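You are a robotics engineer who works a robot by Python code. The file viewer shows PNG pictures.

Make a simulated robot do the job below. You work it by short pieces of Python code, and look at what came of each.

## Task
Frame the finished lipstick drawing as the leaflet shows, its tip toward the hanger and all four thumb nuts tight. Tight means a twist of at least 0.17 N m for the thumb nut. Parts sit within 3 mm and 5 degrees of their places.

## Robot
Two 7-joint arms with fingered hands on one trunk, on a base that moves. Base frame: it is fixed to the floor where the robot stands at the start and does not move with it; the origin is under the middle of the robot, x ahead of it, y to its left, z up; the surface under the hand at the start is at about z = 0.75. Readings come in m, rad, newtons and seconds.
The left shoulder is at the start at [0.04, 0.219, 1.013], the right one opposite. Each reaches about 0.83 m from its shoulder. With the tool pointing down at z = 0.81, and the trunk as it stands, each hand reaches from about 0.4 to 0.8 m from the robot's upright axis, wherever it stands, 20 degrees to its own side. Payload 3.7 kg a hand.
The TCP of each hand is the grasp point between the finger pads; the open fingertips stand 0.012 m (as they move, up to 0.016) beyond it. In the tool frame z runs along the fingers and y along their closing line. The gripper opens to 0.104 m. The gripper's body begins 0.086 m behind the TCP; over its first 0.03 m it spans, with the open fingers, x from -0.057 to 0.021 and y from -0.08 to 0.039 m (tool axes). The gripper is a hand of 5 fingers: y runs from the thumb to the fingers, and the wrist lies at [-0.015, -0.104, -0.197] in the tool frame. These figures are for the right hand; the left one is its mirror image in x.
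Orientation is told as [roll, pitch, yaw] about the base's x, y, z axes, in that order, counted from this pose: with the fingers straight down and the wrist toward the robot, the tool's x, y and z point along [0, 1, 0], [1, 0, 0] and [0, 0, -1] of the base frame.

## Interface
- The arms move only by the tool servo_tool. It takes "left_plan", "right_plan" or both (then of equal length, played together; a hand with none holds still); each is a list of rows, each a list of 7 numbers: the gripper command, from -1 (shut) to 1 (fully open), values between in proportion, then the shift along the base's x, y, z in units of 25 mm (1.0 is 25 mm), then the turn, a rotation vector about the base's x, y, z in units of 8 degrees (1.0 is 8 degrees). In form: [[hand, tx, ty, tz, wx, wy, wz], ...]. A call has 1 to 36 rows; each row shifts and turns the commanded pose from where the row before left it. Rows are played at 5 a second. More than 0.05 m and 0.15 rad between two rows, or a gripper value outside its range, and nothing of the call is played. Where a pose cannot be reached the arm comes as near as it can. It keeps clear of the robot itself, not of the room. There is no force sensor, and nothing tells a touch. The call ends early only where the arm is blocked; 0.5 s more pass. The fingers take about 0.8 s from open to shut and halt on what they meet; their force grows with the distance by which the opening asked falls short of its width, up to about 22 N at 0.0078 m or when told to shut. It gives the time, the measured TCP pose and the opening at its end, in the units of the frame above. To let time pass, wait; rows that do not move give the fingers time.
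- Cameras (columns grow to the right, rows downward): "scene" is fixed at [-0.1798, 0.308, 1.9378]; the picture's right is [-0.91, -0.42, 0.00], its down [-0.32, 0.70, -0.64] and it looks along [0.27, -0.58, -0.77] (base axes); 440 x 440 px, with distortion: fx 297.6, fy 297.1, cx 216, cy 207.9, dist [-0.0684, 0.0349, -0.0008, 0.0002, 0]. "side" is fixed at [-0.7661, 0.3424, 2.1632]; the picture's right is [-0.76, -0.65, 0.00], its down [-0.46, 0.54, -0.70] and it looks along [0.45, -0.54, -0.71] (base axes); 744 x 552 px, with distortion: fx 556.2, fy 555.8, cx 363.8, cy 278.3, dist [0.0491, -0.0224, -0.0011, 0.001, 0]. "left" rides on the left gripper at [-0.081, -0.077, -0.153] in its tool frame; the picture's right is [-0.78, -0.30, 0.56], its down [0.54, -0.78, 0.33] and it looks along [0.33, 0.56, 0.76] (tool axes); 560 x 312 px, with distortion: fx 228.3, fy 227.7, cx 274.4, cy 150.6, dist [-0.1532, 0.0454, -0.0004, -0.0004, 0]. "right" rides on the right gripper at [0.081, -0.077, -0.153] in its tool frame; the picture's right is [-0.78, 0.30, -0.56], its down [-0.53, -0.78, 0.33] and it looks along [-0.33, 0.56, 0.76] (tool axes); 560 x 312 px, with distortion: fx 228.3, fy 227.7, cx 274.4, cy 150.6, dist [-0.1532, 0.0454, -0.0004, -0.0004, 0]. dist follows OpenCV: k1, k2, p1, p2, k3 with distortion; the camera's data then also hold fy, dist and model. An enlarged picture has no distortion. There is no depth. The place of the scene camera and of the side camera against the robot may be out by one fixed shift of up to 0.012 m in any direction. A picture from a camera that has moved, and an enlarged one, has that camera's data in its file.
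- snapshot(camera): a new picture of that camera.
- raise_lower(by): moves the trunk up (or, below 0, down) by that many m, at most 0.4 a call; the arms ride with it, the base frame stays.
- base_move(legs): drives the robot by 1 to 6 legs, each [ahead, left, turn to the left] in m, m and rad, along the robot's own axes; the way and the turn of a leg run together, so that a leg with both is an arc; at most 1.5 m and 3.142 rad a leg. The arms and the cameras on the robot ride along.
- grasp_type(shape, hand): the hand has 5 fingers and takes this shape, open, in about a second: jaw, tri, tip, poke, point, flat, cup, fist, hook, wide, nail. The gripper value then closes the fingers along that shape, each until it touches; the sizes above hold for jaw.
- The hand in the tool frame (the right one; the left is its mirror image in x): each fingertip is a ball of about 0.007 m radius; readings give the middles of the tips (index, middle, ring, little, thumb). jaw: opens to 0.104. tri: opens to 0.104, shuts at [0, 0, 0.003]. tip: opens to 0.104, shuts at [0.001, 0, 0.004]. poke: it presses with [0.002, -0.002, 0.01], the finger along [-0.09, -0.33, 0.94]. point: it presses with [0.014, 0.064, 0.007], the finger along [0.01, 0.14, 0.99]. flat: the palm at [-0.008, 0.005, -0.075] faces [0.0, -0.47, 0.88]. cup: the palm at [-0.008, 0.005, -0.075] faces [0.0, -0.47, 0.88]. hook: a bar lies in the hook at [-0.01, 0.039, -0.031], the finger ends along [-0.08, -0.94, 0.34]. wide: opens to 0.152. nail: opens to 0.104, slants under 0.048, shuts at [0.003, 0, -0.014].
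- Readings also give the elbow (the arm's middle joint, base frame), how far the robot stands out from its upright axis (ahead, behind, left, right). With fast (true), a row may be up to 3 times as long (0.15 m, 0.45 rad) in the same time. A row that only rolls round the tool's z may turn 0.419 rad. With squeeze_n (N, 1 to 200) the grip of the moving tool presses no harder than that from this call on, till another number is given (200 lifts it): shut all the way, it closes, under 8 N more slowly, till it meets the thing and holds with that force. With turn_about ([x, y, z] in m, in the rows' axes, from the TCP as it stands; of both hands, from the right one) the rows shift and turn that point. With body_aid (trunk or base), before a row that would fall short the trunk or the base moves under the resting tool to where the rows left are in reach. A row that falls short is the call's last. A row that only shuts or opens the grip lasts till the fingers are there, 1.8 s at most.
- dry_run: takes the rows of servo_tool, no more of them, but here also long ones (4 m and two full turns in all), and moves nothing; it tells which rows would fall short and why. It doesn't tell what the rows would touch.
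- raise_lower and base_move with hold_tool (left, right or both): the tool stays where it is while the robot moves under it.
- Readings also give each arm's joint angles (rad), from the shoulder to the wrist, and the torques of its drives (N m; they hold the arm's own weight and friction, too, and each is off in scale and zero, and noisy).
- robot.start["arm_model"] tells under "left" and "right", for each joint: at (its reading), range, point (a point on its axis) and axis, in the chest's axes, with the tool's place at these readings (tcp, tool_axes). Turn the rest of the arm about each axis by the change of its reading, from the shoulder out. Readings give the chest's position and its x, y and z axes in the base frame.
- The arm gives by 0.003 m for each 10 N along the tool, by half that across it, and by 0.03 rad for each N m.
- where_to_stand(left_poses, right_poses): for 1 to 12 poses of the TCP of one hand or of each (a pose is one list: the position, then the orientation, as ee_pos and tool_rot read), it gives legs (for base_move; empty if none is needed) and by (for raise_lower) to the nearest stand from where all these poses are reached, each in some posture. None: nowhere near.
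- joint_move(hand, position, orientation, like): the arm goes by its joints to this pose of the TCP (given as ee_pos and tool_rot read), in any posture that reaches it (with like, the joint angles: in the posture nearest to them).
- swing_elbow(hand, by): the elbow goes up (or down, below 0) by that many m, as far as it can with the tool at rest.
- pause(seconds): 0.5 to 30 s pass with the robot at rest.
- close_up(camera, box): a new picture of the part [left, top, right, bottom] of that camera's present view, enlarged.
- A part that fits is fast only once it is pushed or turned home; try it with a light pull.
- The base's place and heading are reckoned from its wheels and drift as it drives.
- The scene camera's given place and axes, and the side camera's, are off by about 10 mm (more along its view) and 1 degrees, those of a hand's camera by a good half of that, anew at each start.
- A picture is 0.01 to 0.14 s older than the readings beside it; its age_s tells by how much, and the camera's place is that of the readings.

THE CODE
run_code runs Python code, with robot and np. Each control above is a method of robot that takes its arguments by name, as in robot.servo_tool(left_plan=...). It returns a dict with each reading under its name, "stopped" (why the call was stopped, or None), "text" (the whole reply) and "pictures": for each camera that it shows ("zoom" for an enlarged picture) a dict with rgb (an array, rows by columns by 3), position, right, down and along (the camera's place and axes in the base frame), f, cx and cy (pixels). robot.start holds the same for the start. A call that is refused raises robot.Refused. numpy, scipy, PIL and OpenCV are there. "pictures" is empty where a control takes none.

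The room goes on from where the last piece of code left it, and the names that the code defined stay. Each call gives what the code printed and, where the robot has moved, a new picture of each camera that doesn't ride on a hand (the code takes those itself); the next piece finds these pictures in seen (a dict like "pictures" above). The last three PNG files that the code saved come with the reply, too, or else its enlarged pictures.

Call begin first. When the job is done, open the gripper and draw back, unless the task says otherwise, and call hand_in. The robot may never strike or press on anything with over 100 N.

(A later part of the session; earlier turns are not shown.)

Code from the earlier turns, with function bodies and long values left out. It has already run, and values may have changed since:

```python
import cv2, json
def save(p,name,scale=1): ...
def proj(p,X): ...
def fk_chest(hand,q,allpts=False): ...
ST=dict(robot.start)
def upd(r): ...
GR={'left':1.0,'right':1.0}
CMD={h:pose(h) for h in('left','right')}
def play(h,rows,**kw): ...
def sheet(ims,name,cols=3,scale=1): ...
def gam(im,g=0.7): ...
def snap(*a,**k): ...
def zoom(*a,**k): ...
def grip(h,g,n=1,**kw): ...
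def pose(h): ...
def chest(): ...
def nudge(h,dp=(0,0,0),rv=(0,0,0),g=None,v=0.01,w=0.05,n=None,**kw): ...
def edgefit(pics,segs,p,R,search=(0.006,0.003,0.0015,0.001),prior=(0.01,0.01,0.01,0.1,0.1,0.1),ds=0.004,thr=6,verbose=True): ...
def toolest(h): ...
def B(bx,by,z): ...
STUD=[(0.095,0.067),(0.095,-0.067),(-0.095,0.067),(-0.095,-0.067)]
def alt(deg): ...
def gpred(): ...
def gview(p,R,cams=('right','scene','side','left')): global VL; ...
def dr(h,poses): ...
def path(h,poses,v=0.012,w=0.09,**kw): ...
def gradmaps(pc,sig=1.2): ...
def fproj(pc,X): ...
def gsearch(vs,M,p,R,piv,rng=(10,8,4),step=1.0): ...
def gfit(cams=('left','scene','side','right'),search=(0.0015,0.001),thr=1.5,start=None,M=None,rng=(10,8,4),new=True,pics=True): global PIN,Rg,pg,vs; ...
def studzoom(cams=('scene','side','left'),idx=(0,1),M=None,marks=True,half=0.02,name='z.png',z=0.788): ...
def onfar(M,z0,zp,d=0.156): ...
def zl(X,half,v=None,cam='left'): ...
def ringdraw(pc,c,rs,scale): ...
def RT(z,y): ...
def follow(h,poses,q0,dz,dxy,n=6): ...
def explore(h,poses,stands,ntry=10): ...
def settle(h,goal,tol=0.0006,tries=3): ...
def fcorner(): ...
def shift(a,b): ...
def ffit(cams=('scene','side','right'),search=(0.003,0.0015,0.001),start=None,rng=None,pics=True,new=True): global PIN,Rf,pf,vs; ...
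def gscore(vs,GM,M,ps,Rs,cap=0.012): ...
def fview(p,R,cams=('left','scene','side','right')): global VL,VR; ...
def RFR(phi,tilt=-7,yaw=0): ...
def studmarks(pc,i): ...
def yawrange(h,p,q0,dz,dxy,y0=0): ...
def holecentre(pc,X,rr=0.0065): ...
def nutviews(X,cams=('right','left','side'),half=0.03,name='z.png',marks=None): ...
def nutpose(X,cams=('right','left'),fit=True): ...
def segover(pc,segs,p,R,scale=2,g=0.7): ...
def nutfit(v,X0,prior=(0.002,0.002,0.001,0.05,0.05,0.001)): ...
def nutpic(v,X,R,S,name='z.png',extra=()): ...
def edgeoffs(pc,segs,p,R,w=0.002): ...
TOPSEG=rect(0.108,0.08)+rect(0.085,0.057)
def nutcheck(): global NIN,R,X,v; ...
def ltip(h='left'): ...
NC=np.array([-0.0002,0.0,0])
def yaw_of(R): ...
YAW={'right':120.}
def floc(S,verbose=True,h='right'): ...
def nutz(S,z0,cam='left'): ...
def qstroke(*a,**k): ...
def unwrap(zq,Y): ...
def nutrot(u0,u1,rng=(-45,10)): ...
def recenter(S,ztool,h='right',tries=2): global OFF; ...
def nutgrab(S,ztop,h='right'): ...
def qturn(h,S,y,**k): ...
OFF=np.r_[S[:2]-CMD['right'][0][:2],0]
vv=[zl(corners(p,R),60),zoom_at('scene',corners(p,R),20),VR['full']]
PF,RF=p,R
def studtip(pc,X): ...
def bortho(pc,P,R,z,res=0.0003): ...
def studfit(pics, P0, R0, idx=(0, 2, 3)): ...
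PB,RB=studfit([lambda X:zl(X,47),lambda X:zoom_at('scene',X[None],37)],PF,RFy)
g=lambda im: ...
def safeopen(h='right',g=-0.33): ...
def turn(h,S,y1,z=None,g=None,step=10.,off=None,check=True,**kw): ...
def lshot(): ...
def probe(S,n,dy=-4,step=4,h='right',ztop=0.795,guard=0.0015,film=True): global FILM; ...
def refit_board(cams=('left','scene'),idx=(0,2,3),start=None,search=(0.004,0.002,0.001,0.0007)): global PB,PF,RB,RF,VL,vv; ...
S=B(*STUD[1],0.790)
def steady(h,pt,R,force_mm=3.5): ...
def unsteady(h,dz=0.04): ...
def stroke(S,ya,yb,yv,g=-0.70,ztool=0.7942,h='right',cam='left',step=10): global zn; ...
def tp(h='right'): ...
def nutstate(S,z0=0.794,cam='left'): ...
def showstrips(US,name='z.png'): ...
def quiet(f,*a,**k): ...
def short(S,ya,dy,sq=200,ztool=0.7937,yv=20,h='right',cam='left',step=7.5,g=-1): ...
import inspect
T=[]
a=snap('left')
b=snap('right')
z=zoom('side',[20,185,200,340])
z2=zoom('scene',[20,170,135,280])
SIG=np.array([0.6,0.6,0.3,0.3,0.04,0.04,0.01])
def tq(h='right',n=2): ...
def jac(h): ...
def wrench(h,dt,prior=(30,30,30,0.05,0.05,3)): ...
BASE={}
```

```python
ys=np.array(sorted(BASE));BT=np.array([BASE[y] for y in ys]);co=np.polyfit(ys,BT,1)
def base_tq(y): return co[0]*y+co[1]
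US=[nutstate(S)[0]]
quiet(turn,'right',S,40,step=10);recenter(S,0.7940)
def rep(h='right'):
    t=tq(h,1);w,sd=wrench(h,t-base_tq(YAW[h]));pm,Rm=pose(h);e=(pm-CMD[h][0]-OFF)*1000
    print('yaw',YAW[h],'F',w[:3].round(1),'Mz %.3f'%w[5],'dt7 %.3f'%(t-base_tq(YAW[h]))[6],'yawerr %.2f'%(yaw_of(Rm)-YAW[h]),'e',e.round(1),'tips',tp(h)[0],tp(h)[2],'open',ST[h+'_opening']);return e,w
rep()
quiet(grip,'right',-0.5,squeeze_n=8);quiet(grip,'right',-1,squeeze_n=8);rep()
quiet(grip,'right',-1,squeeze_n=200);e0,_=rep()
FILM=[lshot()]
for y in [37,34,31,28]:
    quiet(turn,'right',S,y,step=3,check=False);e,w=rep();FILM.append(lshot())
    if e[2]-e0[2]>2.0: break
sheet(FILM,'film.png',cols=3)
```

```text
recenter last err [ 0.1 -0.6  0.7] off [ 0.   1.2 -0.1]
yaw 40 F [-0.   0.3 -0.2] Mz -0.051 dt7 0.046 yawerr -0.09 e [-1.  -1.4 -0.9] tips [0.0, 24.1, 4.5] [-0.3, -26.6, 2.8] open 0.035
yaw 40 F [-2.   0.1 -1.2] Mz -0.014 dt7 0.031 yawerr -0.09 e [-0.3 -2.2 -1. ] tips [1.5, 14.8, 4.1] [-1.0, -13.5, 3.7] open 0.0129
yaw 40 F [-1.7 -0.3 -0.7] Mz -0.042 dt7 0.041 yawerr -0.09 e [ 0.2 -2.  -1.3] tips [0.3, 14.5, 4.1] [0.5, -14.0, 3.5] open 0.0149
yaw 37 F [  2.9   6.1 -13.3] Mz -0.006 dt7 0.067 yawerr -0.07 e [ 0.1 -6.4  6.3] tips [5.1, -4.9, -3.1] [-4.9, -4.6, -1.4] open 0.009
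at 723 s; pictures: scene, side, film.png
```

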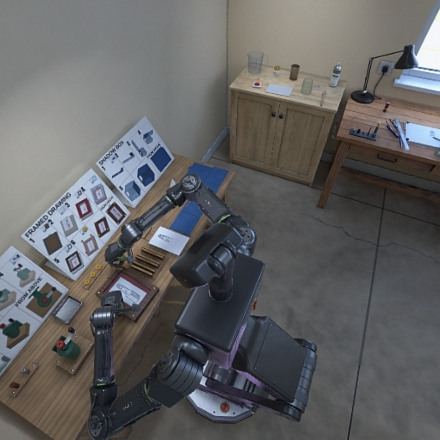

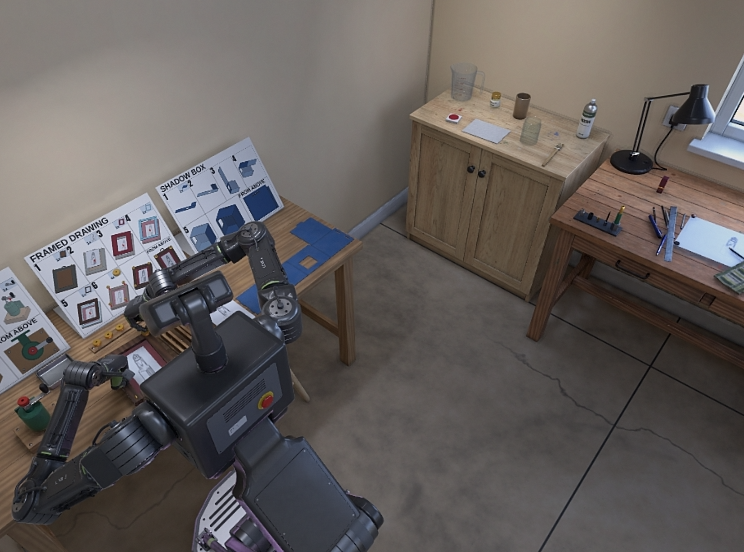

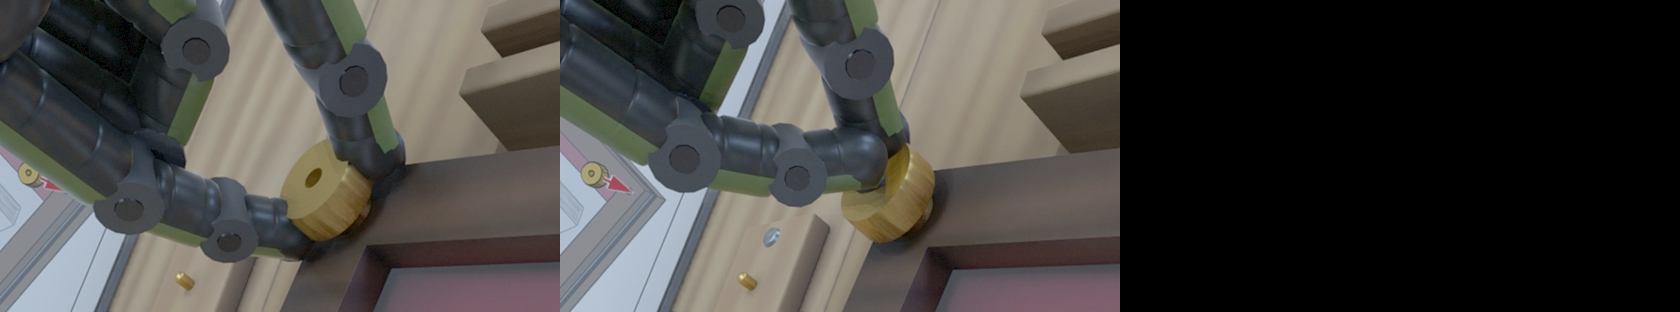

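```python
safeopen('right')
quiet(turn,'right',S,40,step=10)
u,_=nutstate(S);print('nut turned',nutrot(US[-1],u,(-15,12)));US.append(u)
FILM=[]
for z in [0.7995,0.798,0.7965,0.795,0.7938]:
    recenter(S,z)
    quiet(grip,'right',-1,squeeze_n=4);t=tp();e=(pose('right')[0]-CMD['right'][0]-OFF)*1000
    print('z',z,'sep %.1f'%(t[0][1]-t[2][1]),t[0],t[2],'open',ST['right_opening'],'e',e.round(1));FILM.append(lshot())
    safeopen('right') if False else quiet(safeopen,'right')
sheet(FILM,'film.png',cols=3)
```

```text
lifted first 6.3
right open 0.0367 [[-0.0001, 0.0266, 0.0037], [-0.009, -0.0035, -0.0477], [-0.0255, -0.0075, -0.0554], [-0.0358, -0.0085, -0.0617], [0.0003, -0.025, 0.0032]]
nut turned (np.float64(-7.5), np.float32(0.19), np.float32(0.18))
  recenter last err [-0.8  0.8  0.3] off [-2.7 -3.8 -0.2]
z 0.7995 sep 33.6 [0.8, 16.2, 5.7] [0.0, -17.4, 3.1] open 0.0168 e [ 2.   2.9 -0.7]
  recenter last err [ 0.5 -0.6 -0.1] off [-3.1 -2.9  0.3]
z 0.798 sep 32.6 [0.5, 15.8, 5.0] [0.6, -16.8, 2.7] open 0.017 e [ 2.4  2.4 -0.1]
  recenter last err [-0.6 -0.4  0.7] off [-2.2 -2.9 -0.6]
z 0.7965 sep 33.5 [0.8, 16.7, 4.3] [-0.3, -16.8, 3.1] open 0.0194 e [ 1.6  1.9 -0.6]
  recenter last err [ 0.1  0.1 -0.2] off [-3.2 -2.8 -0. ]
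z 0.795 sep 33.9 [0.1, 15.7, 3.5] [0.3, -18.2, 3.3] open 0.0187 e [1.9 2.8 0.3]
  recenter last err [-0.5 -0.3 -0. ] off [-3.4 -3.5 -0. ]
z 0.7938 sep 33.5 [0.5, 16.8, 3.5] [0.1, -16.7, 2.3] open 0.0244 e [ 3.1  2.3 -1. ]
at 746 s; pictures: scene, side, film.png
```

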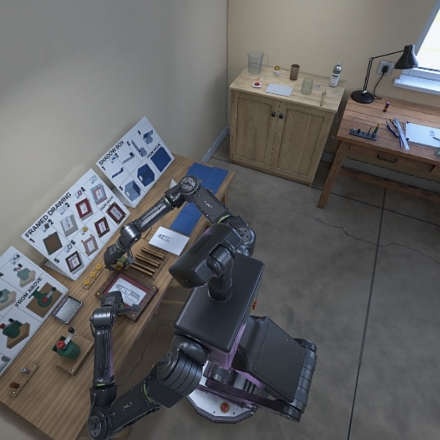

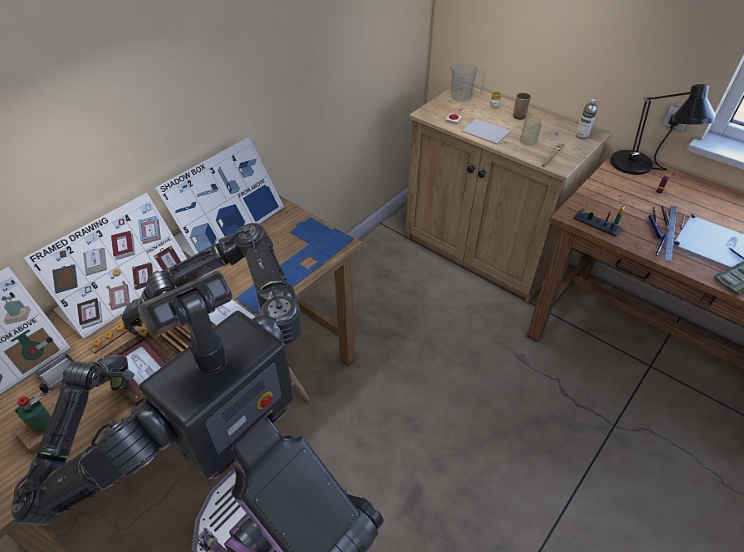

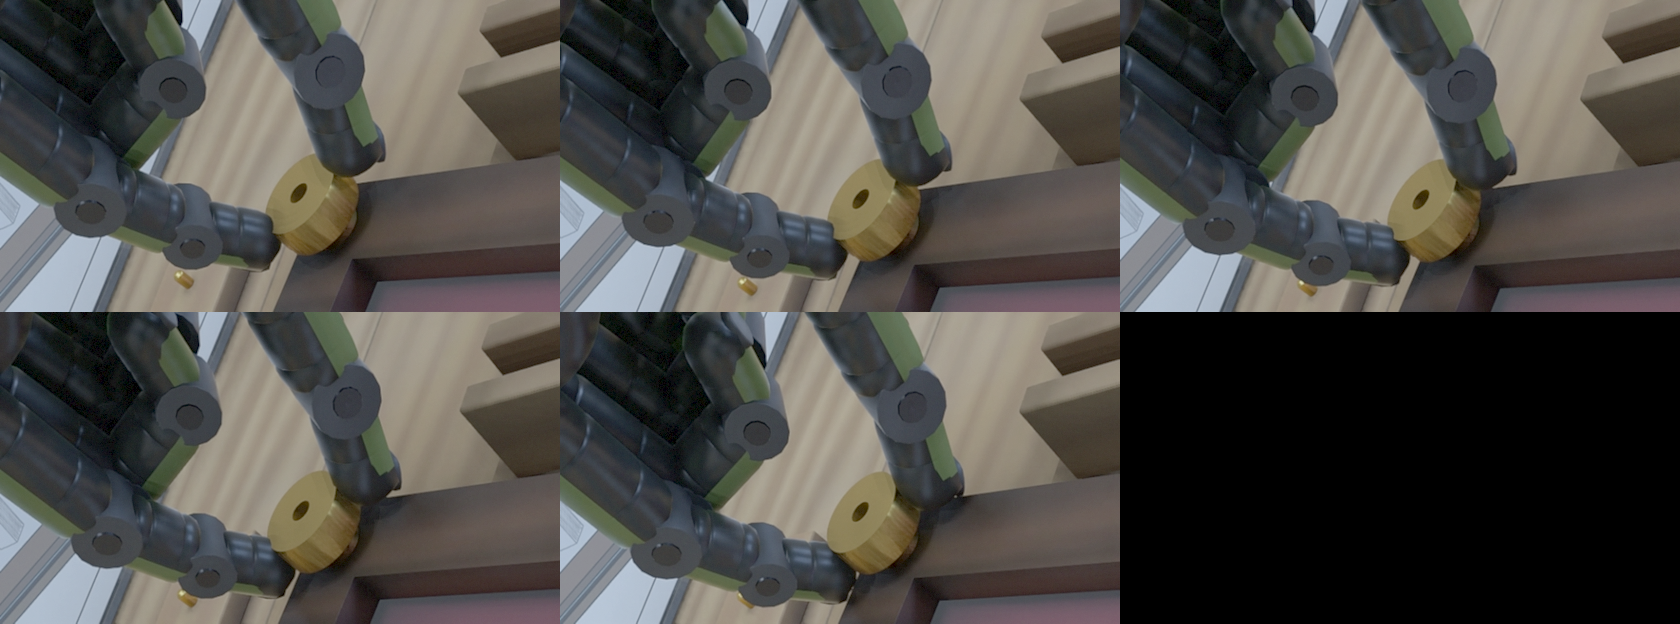

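```python
nudge('right',(0,0,0.02),quiet=True)
print('before',PB,PF)
refit_board(cams=('left','scene'),idx=(0,2,3))
print(PB,PF,yaw_of(RB) if False else np.degrees(np.arctan2(RB[1,0],RB[0,0])))
S=B(*STUD[1],0.79);print(S)
sheet([segover(vv[0],TOPSEG,PF,RF) if False else vv[0],vv[1]],'b.png',cols=2)
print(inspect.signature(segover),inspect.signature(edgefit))
```

```text
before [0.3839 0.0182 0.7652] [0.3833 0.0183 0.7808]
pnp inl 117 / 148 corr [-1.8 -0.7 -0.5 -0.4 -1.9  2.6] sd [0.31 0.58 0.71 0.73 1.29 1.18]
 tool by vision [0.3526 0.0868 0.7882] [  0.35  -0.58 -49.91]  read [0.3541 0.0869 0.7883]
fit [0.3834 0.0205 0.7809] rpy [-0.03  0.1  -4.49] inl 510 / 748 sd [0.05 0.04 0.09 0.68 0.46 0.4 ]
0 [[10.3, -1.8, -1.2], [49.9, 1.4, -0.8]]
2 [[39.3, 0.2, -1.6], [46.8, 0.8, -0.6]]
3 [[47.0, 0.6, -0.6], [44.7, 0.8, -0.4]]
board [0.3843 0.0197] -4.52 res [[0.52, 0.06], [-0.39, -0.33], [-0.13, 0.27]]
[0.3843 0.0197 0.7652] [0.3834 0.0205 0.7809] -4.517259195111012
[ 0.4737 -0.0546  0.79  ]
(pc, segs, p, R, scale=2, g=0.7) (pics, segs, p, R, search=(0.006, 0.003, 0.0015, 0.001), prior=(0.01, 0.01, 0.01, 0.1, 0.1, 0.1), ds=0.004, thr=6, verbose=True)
at 747 s; pictures: scene, side, b.png
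```

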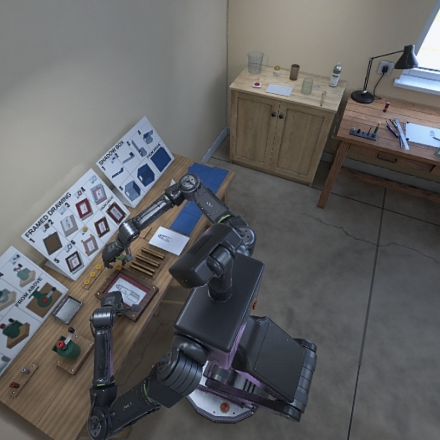

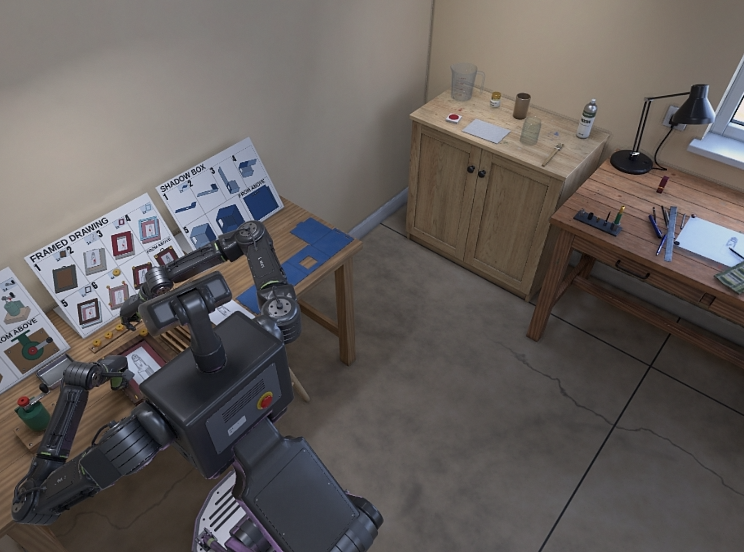

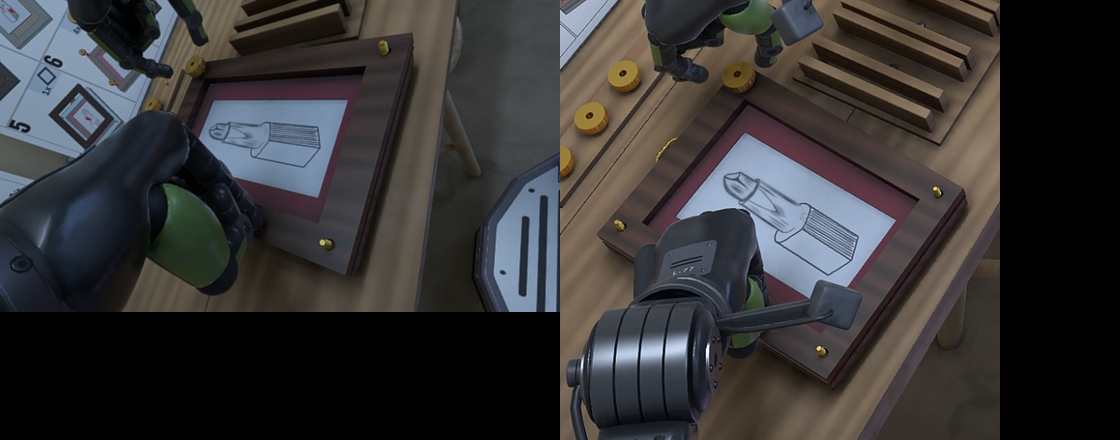

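```python
recenter(S,0.795,tries=3)
FILM=[]
def sep(h='right'):
    t=np.array(ST[h+'_fingertips'])*1000;return t[0,1]-t[4,1]
for sq in [2,3,4,5,6,7,8,10]:
    quiet(grip,'right',-1,n=3,squeeze_n=sq);s=[sep()]
    for i in range(2): upd(robot.pause(seconds=0.5));s.append(sep())
    t=tp();e=(pose('right')[0]-CMD['right'][0]-OFF)*1000
    print('sq',sq,'sep',np.round(s,1),t[0],t[2],'e',e.round(1));FILM.append(lshot())
    if np.mean(s)<28.5 or e[2]>2: break
quiet(safeopen,'right')
sheet(FILM[-6:],'film.png',cols=3)
```

```text
recenter last err [ 0.1 -0.   0.5] off [-1.6  0.   1. ]
sq 2 sep [35.8 35.8 35.8] [-0.2, 17.6, 4.2] [-0.2, -18.2, 3.5] e [-0.  -0.2 -2.4]
sq 3 sep [33.3 33.3 33.3] [1.4, 16.1, 4.1] [0.0, -17.2, 1.3] e [ 0.2 -0.4 -2.6]
sq 4 sep [34.4 34.4 34.4] [0.7, 17.2, 4.6] [0.0, -17.2, 1.3] e [-0.  -0.3 -2.5]
sq 5 sep [34.7 34.7 34.7] [0.7, 17.2, 4.6] [-1.0, -17.5, 3.0] e [ 0.1 -0.2 -2.5]
sq 6 sep [34.5 34.5 34.5] [0.7, 17.2, 4.6] [0.7, -17.3, 2.0] e [-0.  -0.3 -2.6]
sq 7 sep [33.9 33.9 33.9] [0.7, 16.6, 4.1] [0.7, -17.3, 2.0] e [ 0.1 -0.4 -2.5]
sq 8 sep [32.9 32.9 32.9] [0.0, 16.8, 4.6] [-0.2, -16.1, 2.9] e [-0.  -0.4 -2.3]
sq 10 sep [32.9 32.9 32.9] [0.0, 16.8, 4.6] [-0.2, -16.1, 2.9] e [-0.  -0.4 -2.4]
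at 766 s; pictures: scene, side, film.png
```

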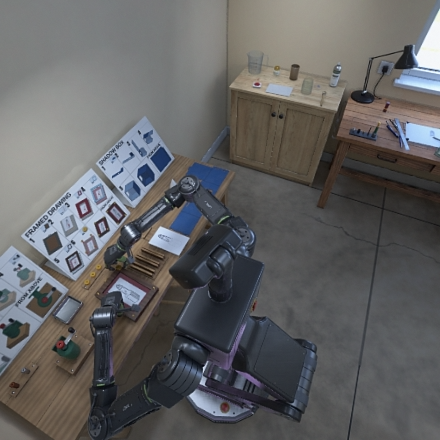

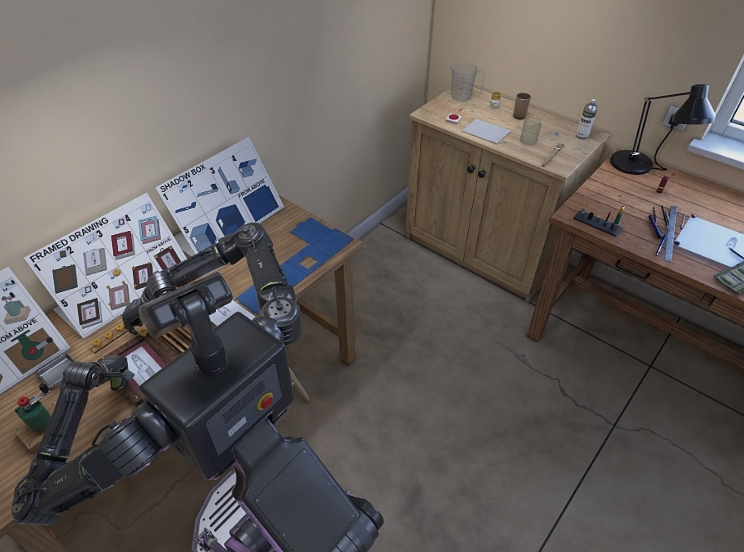

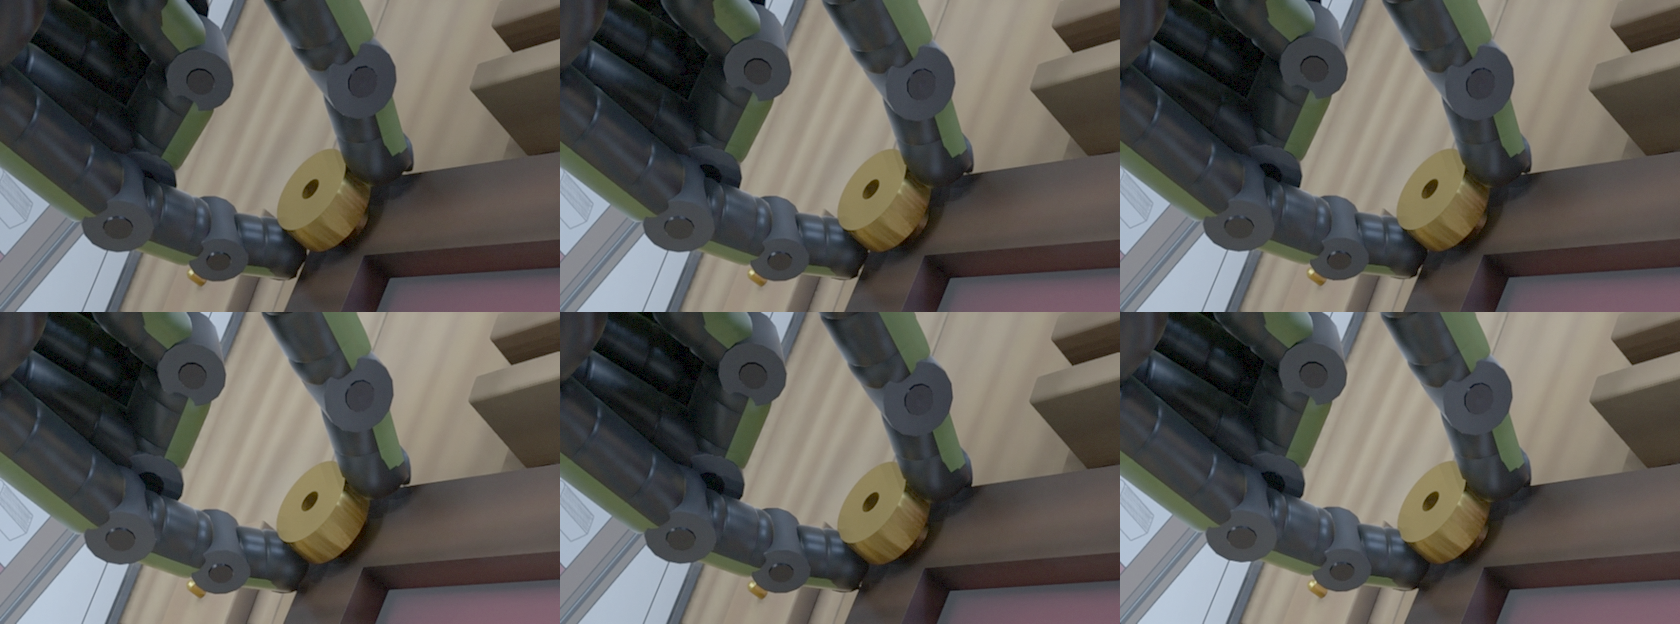

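```python
u,_=nutstate(S);US=[u]
recenter(S,0.7955,tries=3)
t0=tq('right',3)
def rep(h='right',n=1):
    t=tq(h,n);dt=t-t0-(base_tq(YAW[h])-base_tq(40));w,sd=wrench(h,dt);pm,Rm=pose(h);e=(pm-CMD[h][0]-OFF)*1000-E0
    print('yaw',YAW[h],'F',w[:3].round(1),'Mz %.3f'%w[5],'t7 %.3f'%t[6],'yawerr %.2f'%(yaw_of(Rm)-YAW[h]),'e',e.round(1),'sep %.1f'%sep(h),tp(h)[0],tp(h)[2]);return e,w
E0=0;E0=rep()[0]
for sq in [3,6,9]: quiet(grip,'right',-1,n=3,squeeze_n=sq)
rep();FILM=[lshot()]
for y in np.arange(39,29,-1.):
    quiet(turn,'right',S,y,step=1,check=False);e,w=rep();FILM.append(lshot())
    if e[2]>1.5 or sep()<30: break
sheet([FILM[i] for i in np.unique(np.linspace(0,len(FILM)-1,6).astype(int))],'film.png',cols=3)
```

```text
recenter last err [-0.1  0.3 -0.5] off [-2.1  1.1 -0.3]
yaw 40 F [ 0.4  0.1 -0.5] Mz -0.020 t7 -0.165 yawerr 0.08 e [ 0.3 -1.4  0.4] sep 51.9 [-0.3, 25.4, 3.8] [0.4, -26.5, 2.8]
yaw 40 F [-2.1 -1.8  0.3] Mz -0.052 t7 -0.170 yawerr 0.08 e [ 0.2 -0.2 -1.5] sep 33.6 [-0.2, 16.3, 4.1] [-0.3, -17.3, 2.9]
yaw 39.0 F [-2.  -1.7  0.3] Mz -0.004 t7 -0.210 yawerr -0.01 e [ 0.4 -0.2 -1.6] sep 33.8 [1.3, 16.5, 4.3] [-0.3, -17.3, 2.9]
yaw 38.0 F [-1.6 -1.2  0.3] Mz -0.064 t7 -0.150 yawerr 0.19 e [ 0.7 -0.3 -1.6] sep 33.8 [1.3, 16.5, 4.3] [1.3, -17.3, 2.8]
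yaw 37.0 F [-1.4 -1.  -0.3] Mz -0.055 t7 -0.160 yawerr 0.10 e [ 0.7 -0.3 -1.6] sep 33.8 [1.3, 16.5, 4.3] [1.3, -17.3, 2.8]
yaw 36.0 F [-1.7 -0.5  0.3] Mz 0.012 t7 -0.170 yawerr 0.13 e [ 0.5 -0.3 -1.4] sep 33.8 [1.3, 16.5, 4.3] [1.3, -17.3, 2.8]
yaw 35.0 F [-1.4 -0.9  0.6] Mz -0.039 t7 -0.160 yawerr 0.21 e [ 0.6 -0.4 -1.5] sep 33.8 [1.3, 16.5, 4.3] [1.3, -17.3, 2.8]
yaw 34.0 F [-1.6  0.5  0.1] Mz -0.031 t7 -0.115 yawerr 0.24 e [ 0.3 -0.  -1.5] sep 33.3 [0.4, 15.9, 4.0] [0.3, -17.4, 2.9]
yaw 33.0 F [-1.4 -0.1  1.6] Mz -0.042 t7 -0.110 yawerr 0.32 e [ 0.5 -0.1 -1.2] sep 33.3 [0.4, 15.9, 4.0] [0.3, -17.4, 2.9]
yaw 32.0 F [-1.1 -0.3  0.7] Mz -0.017 t7 -0.145 yawerr 0.29 e [ 0.6 -0.2 -1.3] sep 33.3 [0.4, 15.9, 4.0] [0.3, -17.4, 2.9]
yaw 31.0 F [-2.  -1.1  2. ] Mz -0.023 t7 -0.150 yawerr 0.37 e [ 0.5 -0.8 -1. ] sep 29.0 [1.7, 12.9, 3.9] [1.3, -16.1, 2.8]
at 782 s; pictures: scene, side, film.png
```

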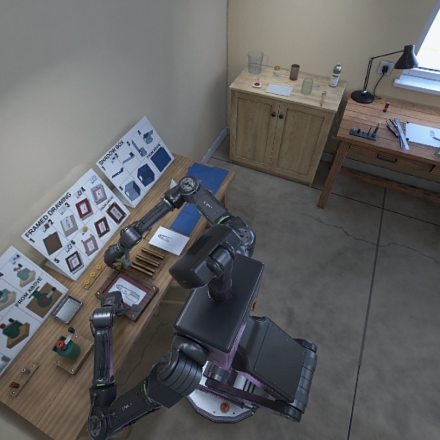

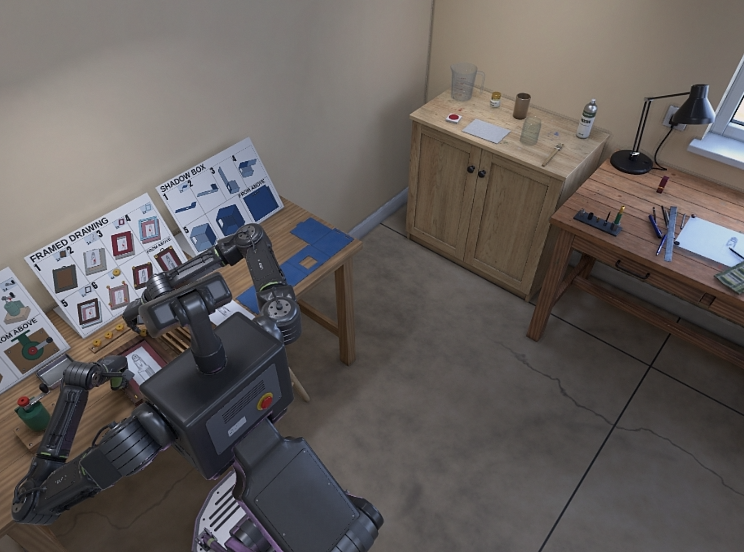

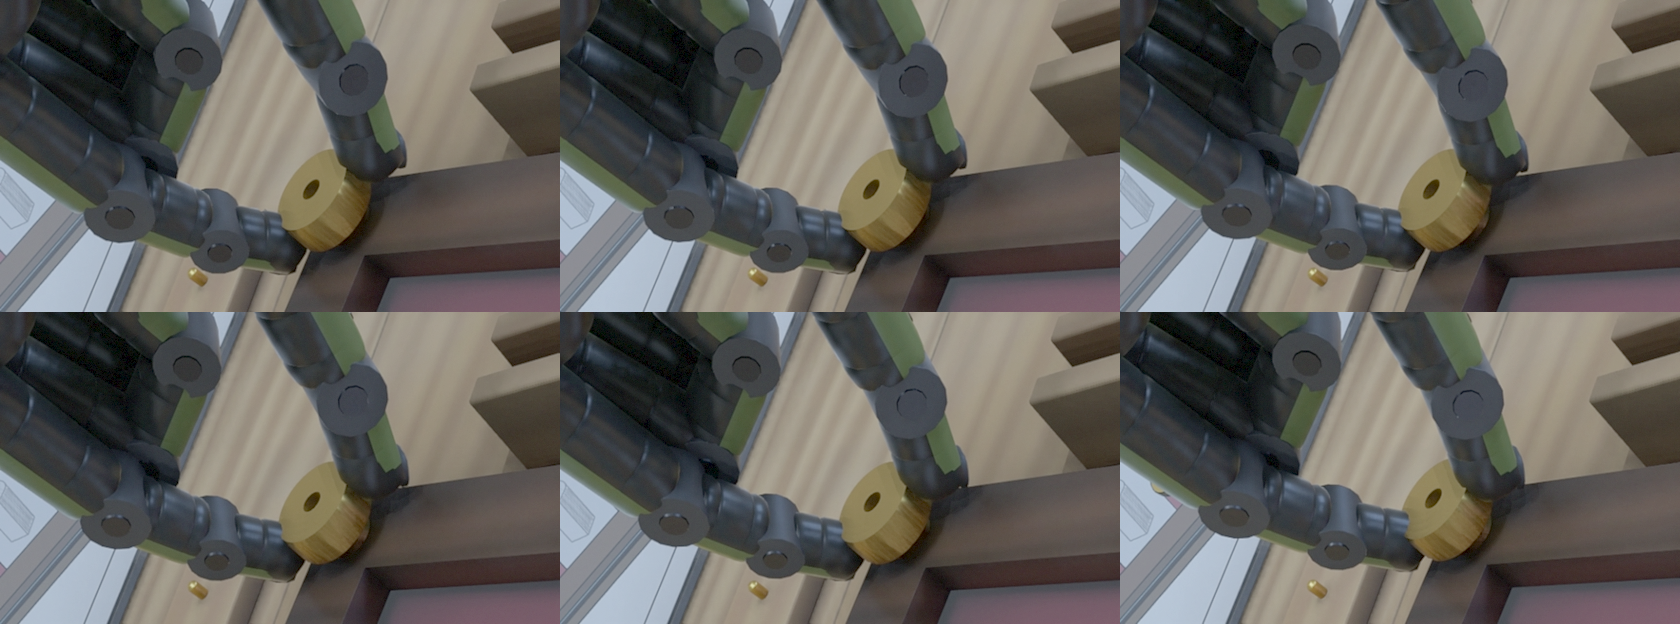

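```python
u,_=nutstate(S);US.append(u)
quiet(grip,'right',-0.33)
quiet(turn,'right',S,40,step=10)
u,Xq=nutstate(S);US.append(u);print(nutrot(US[0],US[1],(-20,10)),nutrot(US[0],US[2],(-20,10)),Xq)
showstrips(US)
```

```text
(np.float64(-9.25), np.float32(0.55), np.float32(0.25)) (np.float64(-9.75), np.float32(0.52), np.float32(0.31)) [ 0.4749 -0.0543  0.794 ]
at 784 s; pictures: scene, side, z.png
```

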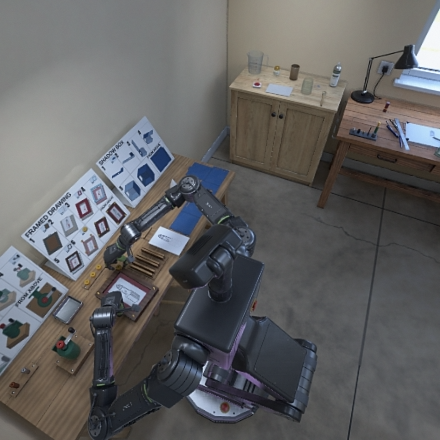

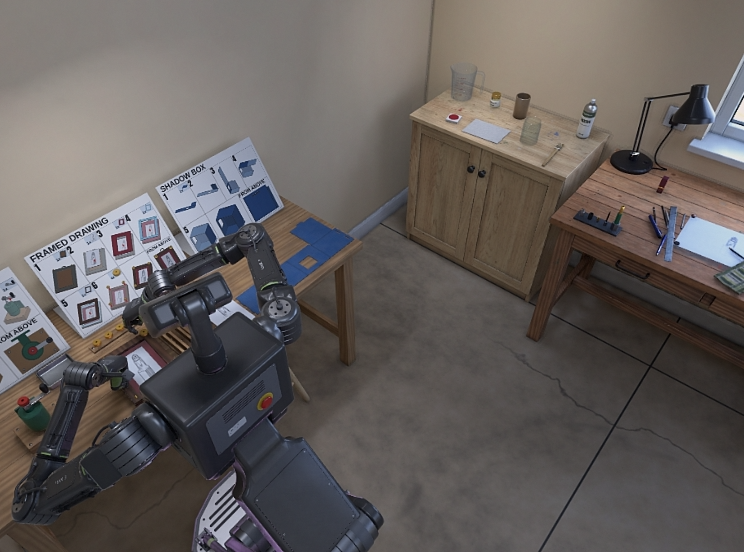

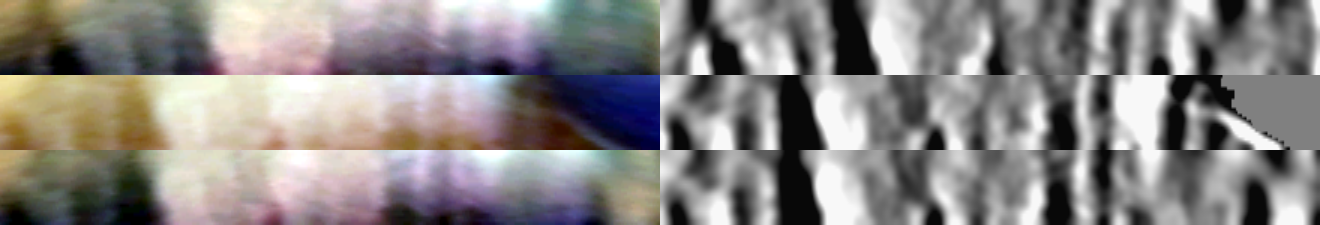

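```python
def track(S,ya,n,dy=-2,sq=(3,6),z=0.7975,h='right',cam='left',stop_sep=29.5,film=True,fast=False):
    global t0,E0,FILM,US
    quiet(turn,h,S,ya,step=12);quiet(recenter,S,z,h,3)
    for i,s in enumerate(sq):
        if i==0: t0=tq(h,1)
        quiet(grip,h,-1,n=2,squeeze_n=s)
    E0=(pose(h)[0]-CMD[h][0]-OFF)*1000;print('E0',E0.round(1),'sep %.1f'%sep(h),tp(h));US=[nutstate(S,cam=cam)[0]];tot=0;FILM=[lshot()] if film else []
    for i in range(n):
        quiet(turn,h,S,YAW[h]+dy,step=abs(dy),check=False);t=np.array(ST[h+'_joint torques'])
        dt=t-t0-(base_tq(YAW[h])-base_tq(ya));w,sd=wrench(h,dt);pm,Rm=pose(h);e=(pm-CMD[h][0]-OFF)*1000-E0
        u,Xq=nutstate(S,cam=cam);d=nutrot(US[-1],u,(dy-7,8+dy/2));US.append(u);tot+=d[0]
        print('yaw',YAW[h],'nut %.1f (%.2f) sum %.1f'%(d[0],d[1],tot),'F',w[:3].round(1),'Mz %.2f'%w[5],'t7 %.2f'%t[6],'ye %.2f'%(yaw_of(Rm)-YAW[h]),'e',e.round(1),'sep %.1f'%sep(h),tp(h)[0],tp(h)[2])
        if film: FILM.append(lshot())
        if e[2]>1.5 or sep(h)<stop_sep: break
    if film: sheet([FILM[i] for i in np.unique(np.linspace(0,len(FILM)-1,6).astype(int))],'film.png',cols=3)
track(S,40,14)
```

```text
E0 [ 0.6 -1.3 -1. ] sep 34.7 [[-0.4, 17.0, 4.2], [-7.3, -2.6, -58.2], [0.3, -17.7, 3.1]]
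yaw 38 nut 0.0 (0.94) sum 0.0 F [-1.6 -2.9  1.6] Mz -0.12 t7 -0.17 ye -0.04 e [-0.2  0.1  0.1] sep 34.7 [-0.4, 17.0, 4.2] [0.3, -17.7, 3.1]
yaw 36 nut -0.5 (0.86) sum -0.5 F [-0.6 -2.3  0.8] Mz -0.12 t7 -0.18 ye 0.24 e [-0.   0.1  0. ] sep 34.7 [-0.4, 17.0, 4.2] [0.3, -17.7, 3.1]
yaw 34 nut -2.0 (0.81) sum -2.5 F [-1.1 -2.4  1. ] Mz -0.01 t7 -0.25 ye 0.12 e [0.1 0.1 0. ] sep 34.7 [-0.4, 17.0, 4.2] [0.3, -17.7, 3.1]
yaw 32 nut -1.0 (0.94) sum -3.5 F [-0.5 -2.2  1. ] Mz -0.12 t7 -0.17 ye 0.29 e [0.1 0.1 0. ] sep 34.7 [-0.4, 17.0, 4.2] [0.3, -17.7, 3.1]
yaw 30 nut -2.8 (0.80) sum -6.2 F [-0.9 -2.1  0.9] Mz -0.02 t7 -0.23 ye 0.28 e [ 0.1  0.1 -0.1] sep 34.7 [-0.4, 17.0, 4.2] [0.3, -17.7, 3.1]
yaw 28 nut -2.2 (0.87) sum -8.5 F [-0.8 -2.3  1.3] Mz -0.01 t7 -0.23 ye -0.01 e [ 0.1  0.1 -0.1] sep 34.7 [-0.4, 17.0, 4.2] [0.3, -17.7, 3.1]
yaw 26 nut -1.2 (0.86) sum -9.8 F [-0.2 -2.7  1.7] Mz -0.09 t7 -0.20 ye 0.10 e [ 0.2 -0.  -0.1] sep 34.7 [-0.4, 17.0, 4.2] [0.3, -17.7, 3.1]
yaw 24 nut -2.5 (0.87) sum -12.2 F [-0.1 -2.1  1.5] Mz -0.11 t7 -0.16 ye 0.33 e [0.2 0.1 0. ] sep 34.7 [-0.4, 17.0, 4.2] [0.3, -17.7, 3.1]
yaw 22 nut -1.2 (0.82) sum -13.5 F [-0.4 -0.8  0.3] Mz -0.02 t7 -0.18 ye 0.21 e [ 0.2 -0.2 -0.1] sep 29.1 [-0.2, 13.1, 5.1] [-0.3, -16.0, 1.9]
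at 793 s; pictures: scene, side, film.png
```

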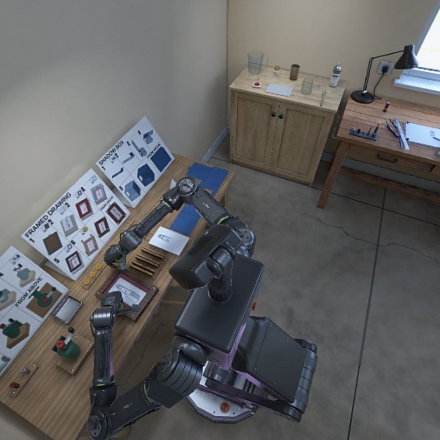

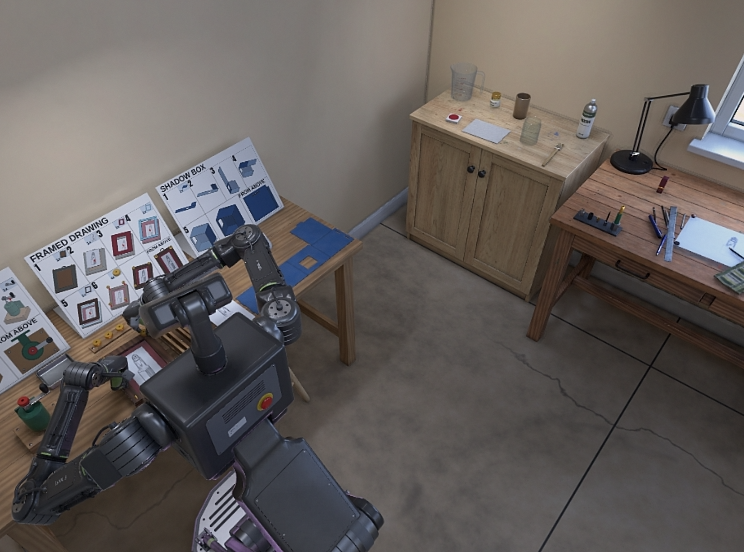

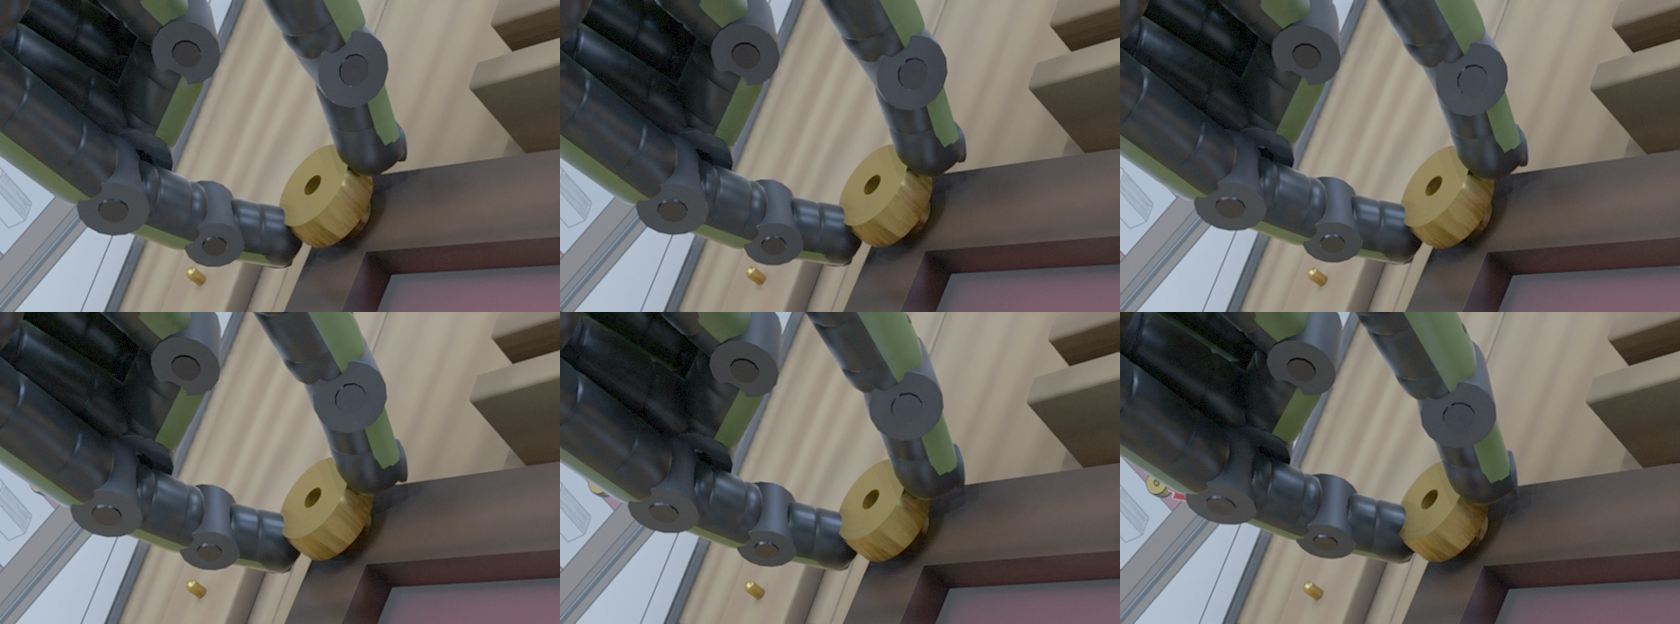

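```python
quiet(grip,'right',-0.33)
quiet(turn,'right',S,40,step=12);quiet(recenter,S,0.7975,'right',3)
for s in (3,6): quiet(grip,'right',-1,n=2,squeeze_n=s)
f=snap('right');P,T=toolest('right');uv=proj(f,P+T@np.array([0,0,0.0]));print(uv)
uv=np.ravel(uv);RBOX=[uv[0]-70,uv[1]-39,uv[0]+70,uv[1]+39]
def rshot(): return gam(zoom('right',RBOX)['rgb'],0.6)
RF_=[rshot()];print(sep(),end=' ')
for i in range(14):
    play('right',[[-1,0,0,0,0,0,0]]);print('%.1f'%sep(),end=' ');RF_.append(rshot())
sheet([RF_[0],RF_[7],RF_[-1]],'film.png',cols=3)
```

```text
[[274.1652 195.9864]]
34.9 34.9 34.9 34.9 34.9 34.9 34.9 34.9 34.9 34.9 34.9 34.9 35.0 35.0 35.0
at 804 s; pictures: scene, side, film.png
```

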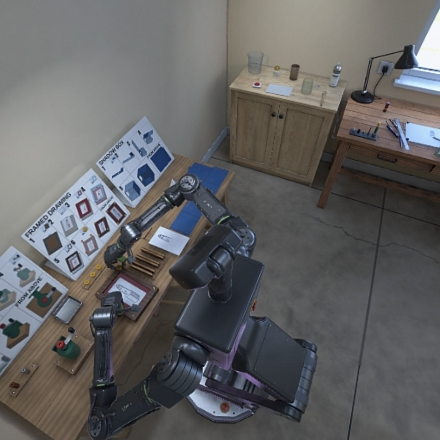

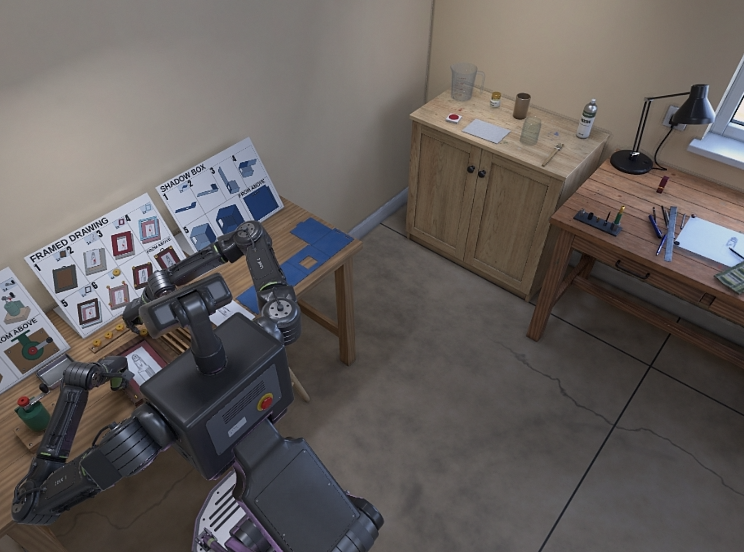

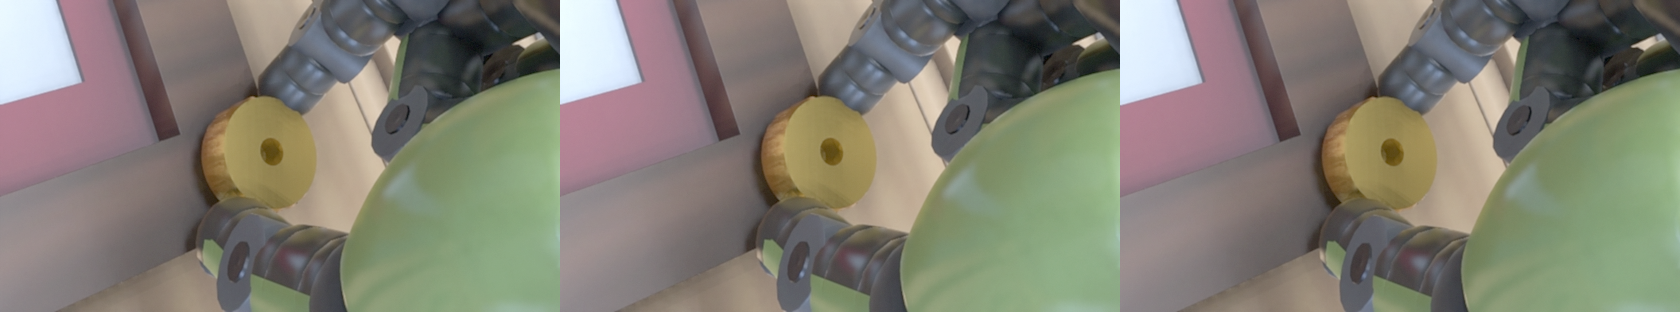

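```python
def tm(a,b,c,r=22,s=25):
    g=lambda x:cv2.GaussianBlur(cv2.cvtColor(x,cv2.COLOR_RGB2GRAY).astype(np.float32),(0,0),1.0)
    A,Bb=g(a),g(b);x,y=c;t=A[y-r:y+r,x-r:x+r];y0,x0=max(0,y-r-s),max(0,x-r-s);m=cv2.matchTemplate(Bb[y0:y+r+s,x0:x+r+s],t,cv2.TM_CCOEFF_NORMED);j,i=np.unravel_index(m.argmax(),m.shape)
    return (int(i+x0-(x-r)),int(j+y0-(y-r)))
RF_=[rshot()];US=[nutstate(S)[0]];tot=0;z0=pose('right')[0][2]
for i in range(14):
    quiet(turn,'right',S,YAW['right']-2,step=2,check=False);RF_.append(rshot())
    u,Xq=nutstate(S);d=nutrot(US[-1],u,(-8,6));US.append(u);tot+=d[0]
    print(YAW['right'],'nut %.1f sum %.1f'%(d[0],tot),'sep %.1f'%sep(),'idx',tm(RF_[0],RF_[-1],(305,62)),'thumb',tm(RF_[0],RF_[-1],(238,258)),'nut',tm(RF_[0],RF_[-1],(272,152)),'mid',tm(RF_[0],RF_[-1],(398,118)),'dz %.1f'%((pose('right')[0][2]-z0)*1000),ST['right_joint torques'][4:])
    if pose('right')[0][2]-z0>0.0015 or sep()<27: break
sheet([RF_[i] for i in np.unique(np.linspace(0,len(RF_)-1,6).astype(int))],'film.png',cols=3)
```

```text
38 nut 0.0 sum 0.0 sep 35.0 idx (0, 0) thumb (1, 1) nut (0, 1) mid (0, 0) dz 0.1 [-0.15, 0.25, -0.18]
36 nut -0.2 sum -0.2 sep 35.0 idx (0, 1) thumb (2, 2) nut (2, 2) mid (0, 0) dz 0.5 [0.01, 0.46, -0.22]
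34 nut 0.0 sum -0.2 sep 33.9 idx (0, 1) thumb (0, 1) nut (1, 2) mid (0, 0) dz 1.0 [-0.15, 0.35, -0.17]
32 nut -0.2 sum -0.5 sep 33.6 idx (0, 1) thumb (-1, 0) nut (1, 2) mid (0, 0) dz 0.7 [-0.05, 0.2, -0.21]
30 nut 0.0 sum -0.5 sep 32.6 idx (0, 3) thumb (1, -3) nut (1, 3) mid (6, 8) dz -0.6 [-0.27, 0.3, -0.18]
28 nut -0.5 sum -1.0 sep 34.0 idx (-3, 2) thumb (1, -3) nut (0, 3) mid (10, 9) dz -0.9 [-0.11, 0.25, -0.16]
26 nut -0.2 sum -1.2 sep 34.6 idx (-3, 2) thumb (1, -2) nut (0, 3) mid (10, 8) dz -0.9 [-0.31, 0.22, -0.17]
24 nut -1.8 sum -3.0 sep 33.3 idx (-2, 2) thumb (2, -3) nut (1, 2) mid (10, 8) dz -1.0 [-0.09, 0.1, -0.2]
22 nut -2.8 sum -5.8 sep 33.2 idx (-1, 2) thumb (1, -3) nut (1, 2) mid (12, 8) dz -1.1 [-0.2, 0.13, -0.18]
20 nut -1.2 sum -7.0 sep 33.2 idx (-1, 1) thumb (1, -5) nut (0, 0) mid (13, 6) dz -0.4 [-0.15, -0.15, -0.15]
18 nut 0.0 sum -7.0 sep 28.2 idx (-2, 7) thumb (-1, -18) nut (-2, -1) mid (14, 0) dz -0.2 [0.04, 0.07, -0.13]
16 nut 0.2 sum -6.8 sep 27.9 idx (-1, 8) thumb (6, -14) nut (0, 1) mid (12, 7) dz -0.1 [-0.15, 0.17, -0.26]
14 nut -0.2 sum -7.0 sep 27.9 idx (-1, 8) thumb (6, -13) nut (1, 2) mid (10, 12) dz -0.5 [-0.15, -0.11, -0.16]
12 nut -0.8 sum -7.8 sep 27.9 idx (-3, 6) thumb (6, -16) nut (-1, 0) mid (11, 10) dz -0.2 [-0.31, -0.19, -0.15]
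at 813 s; pictures: scene, side, film.png
```

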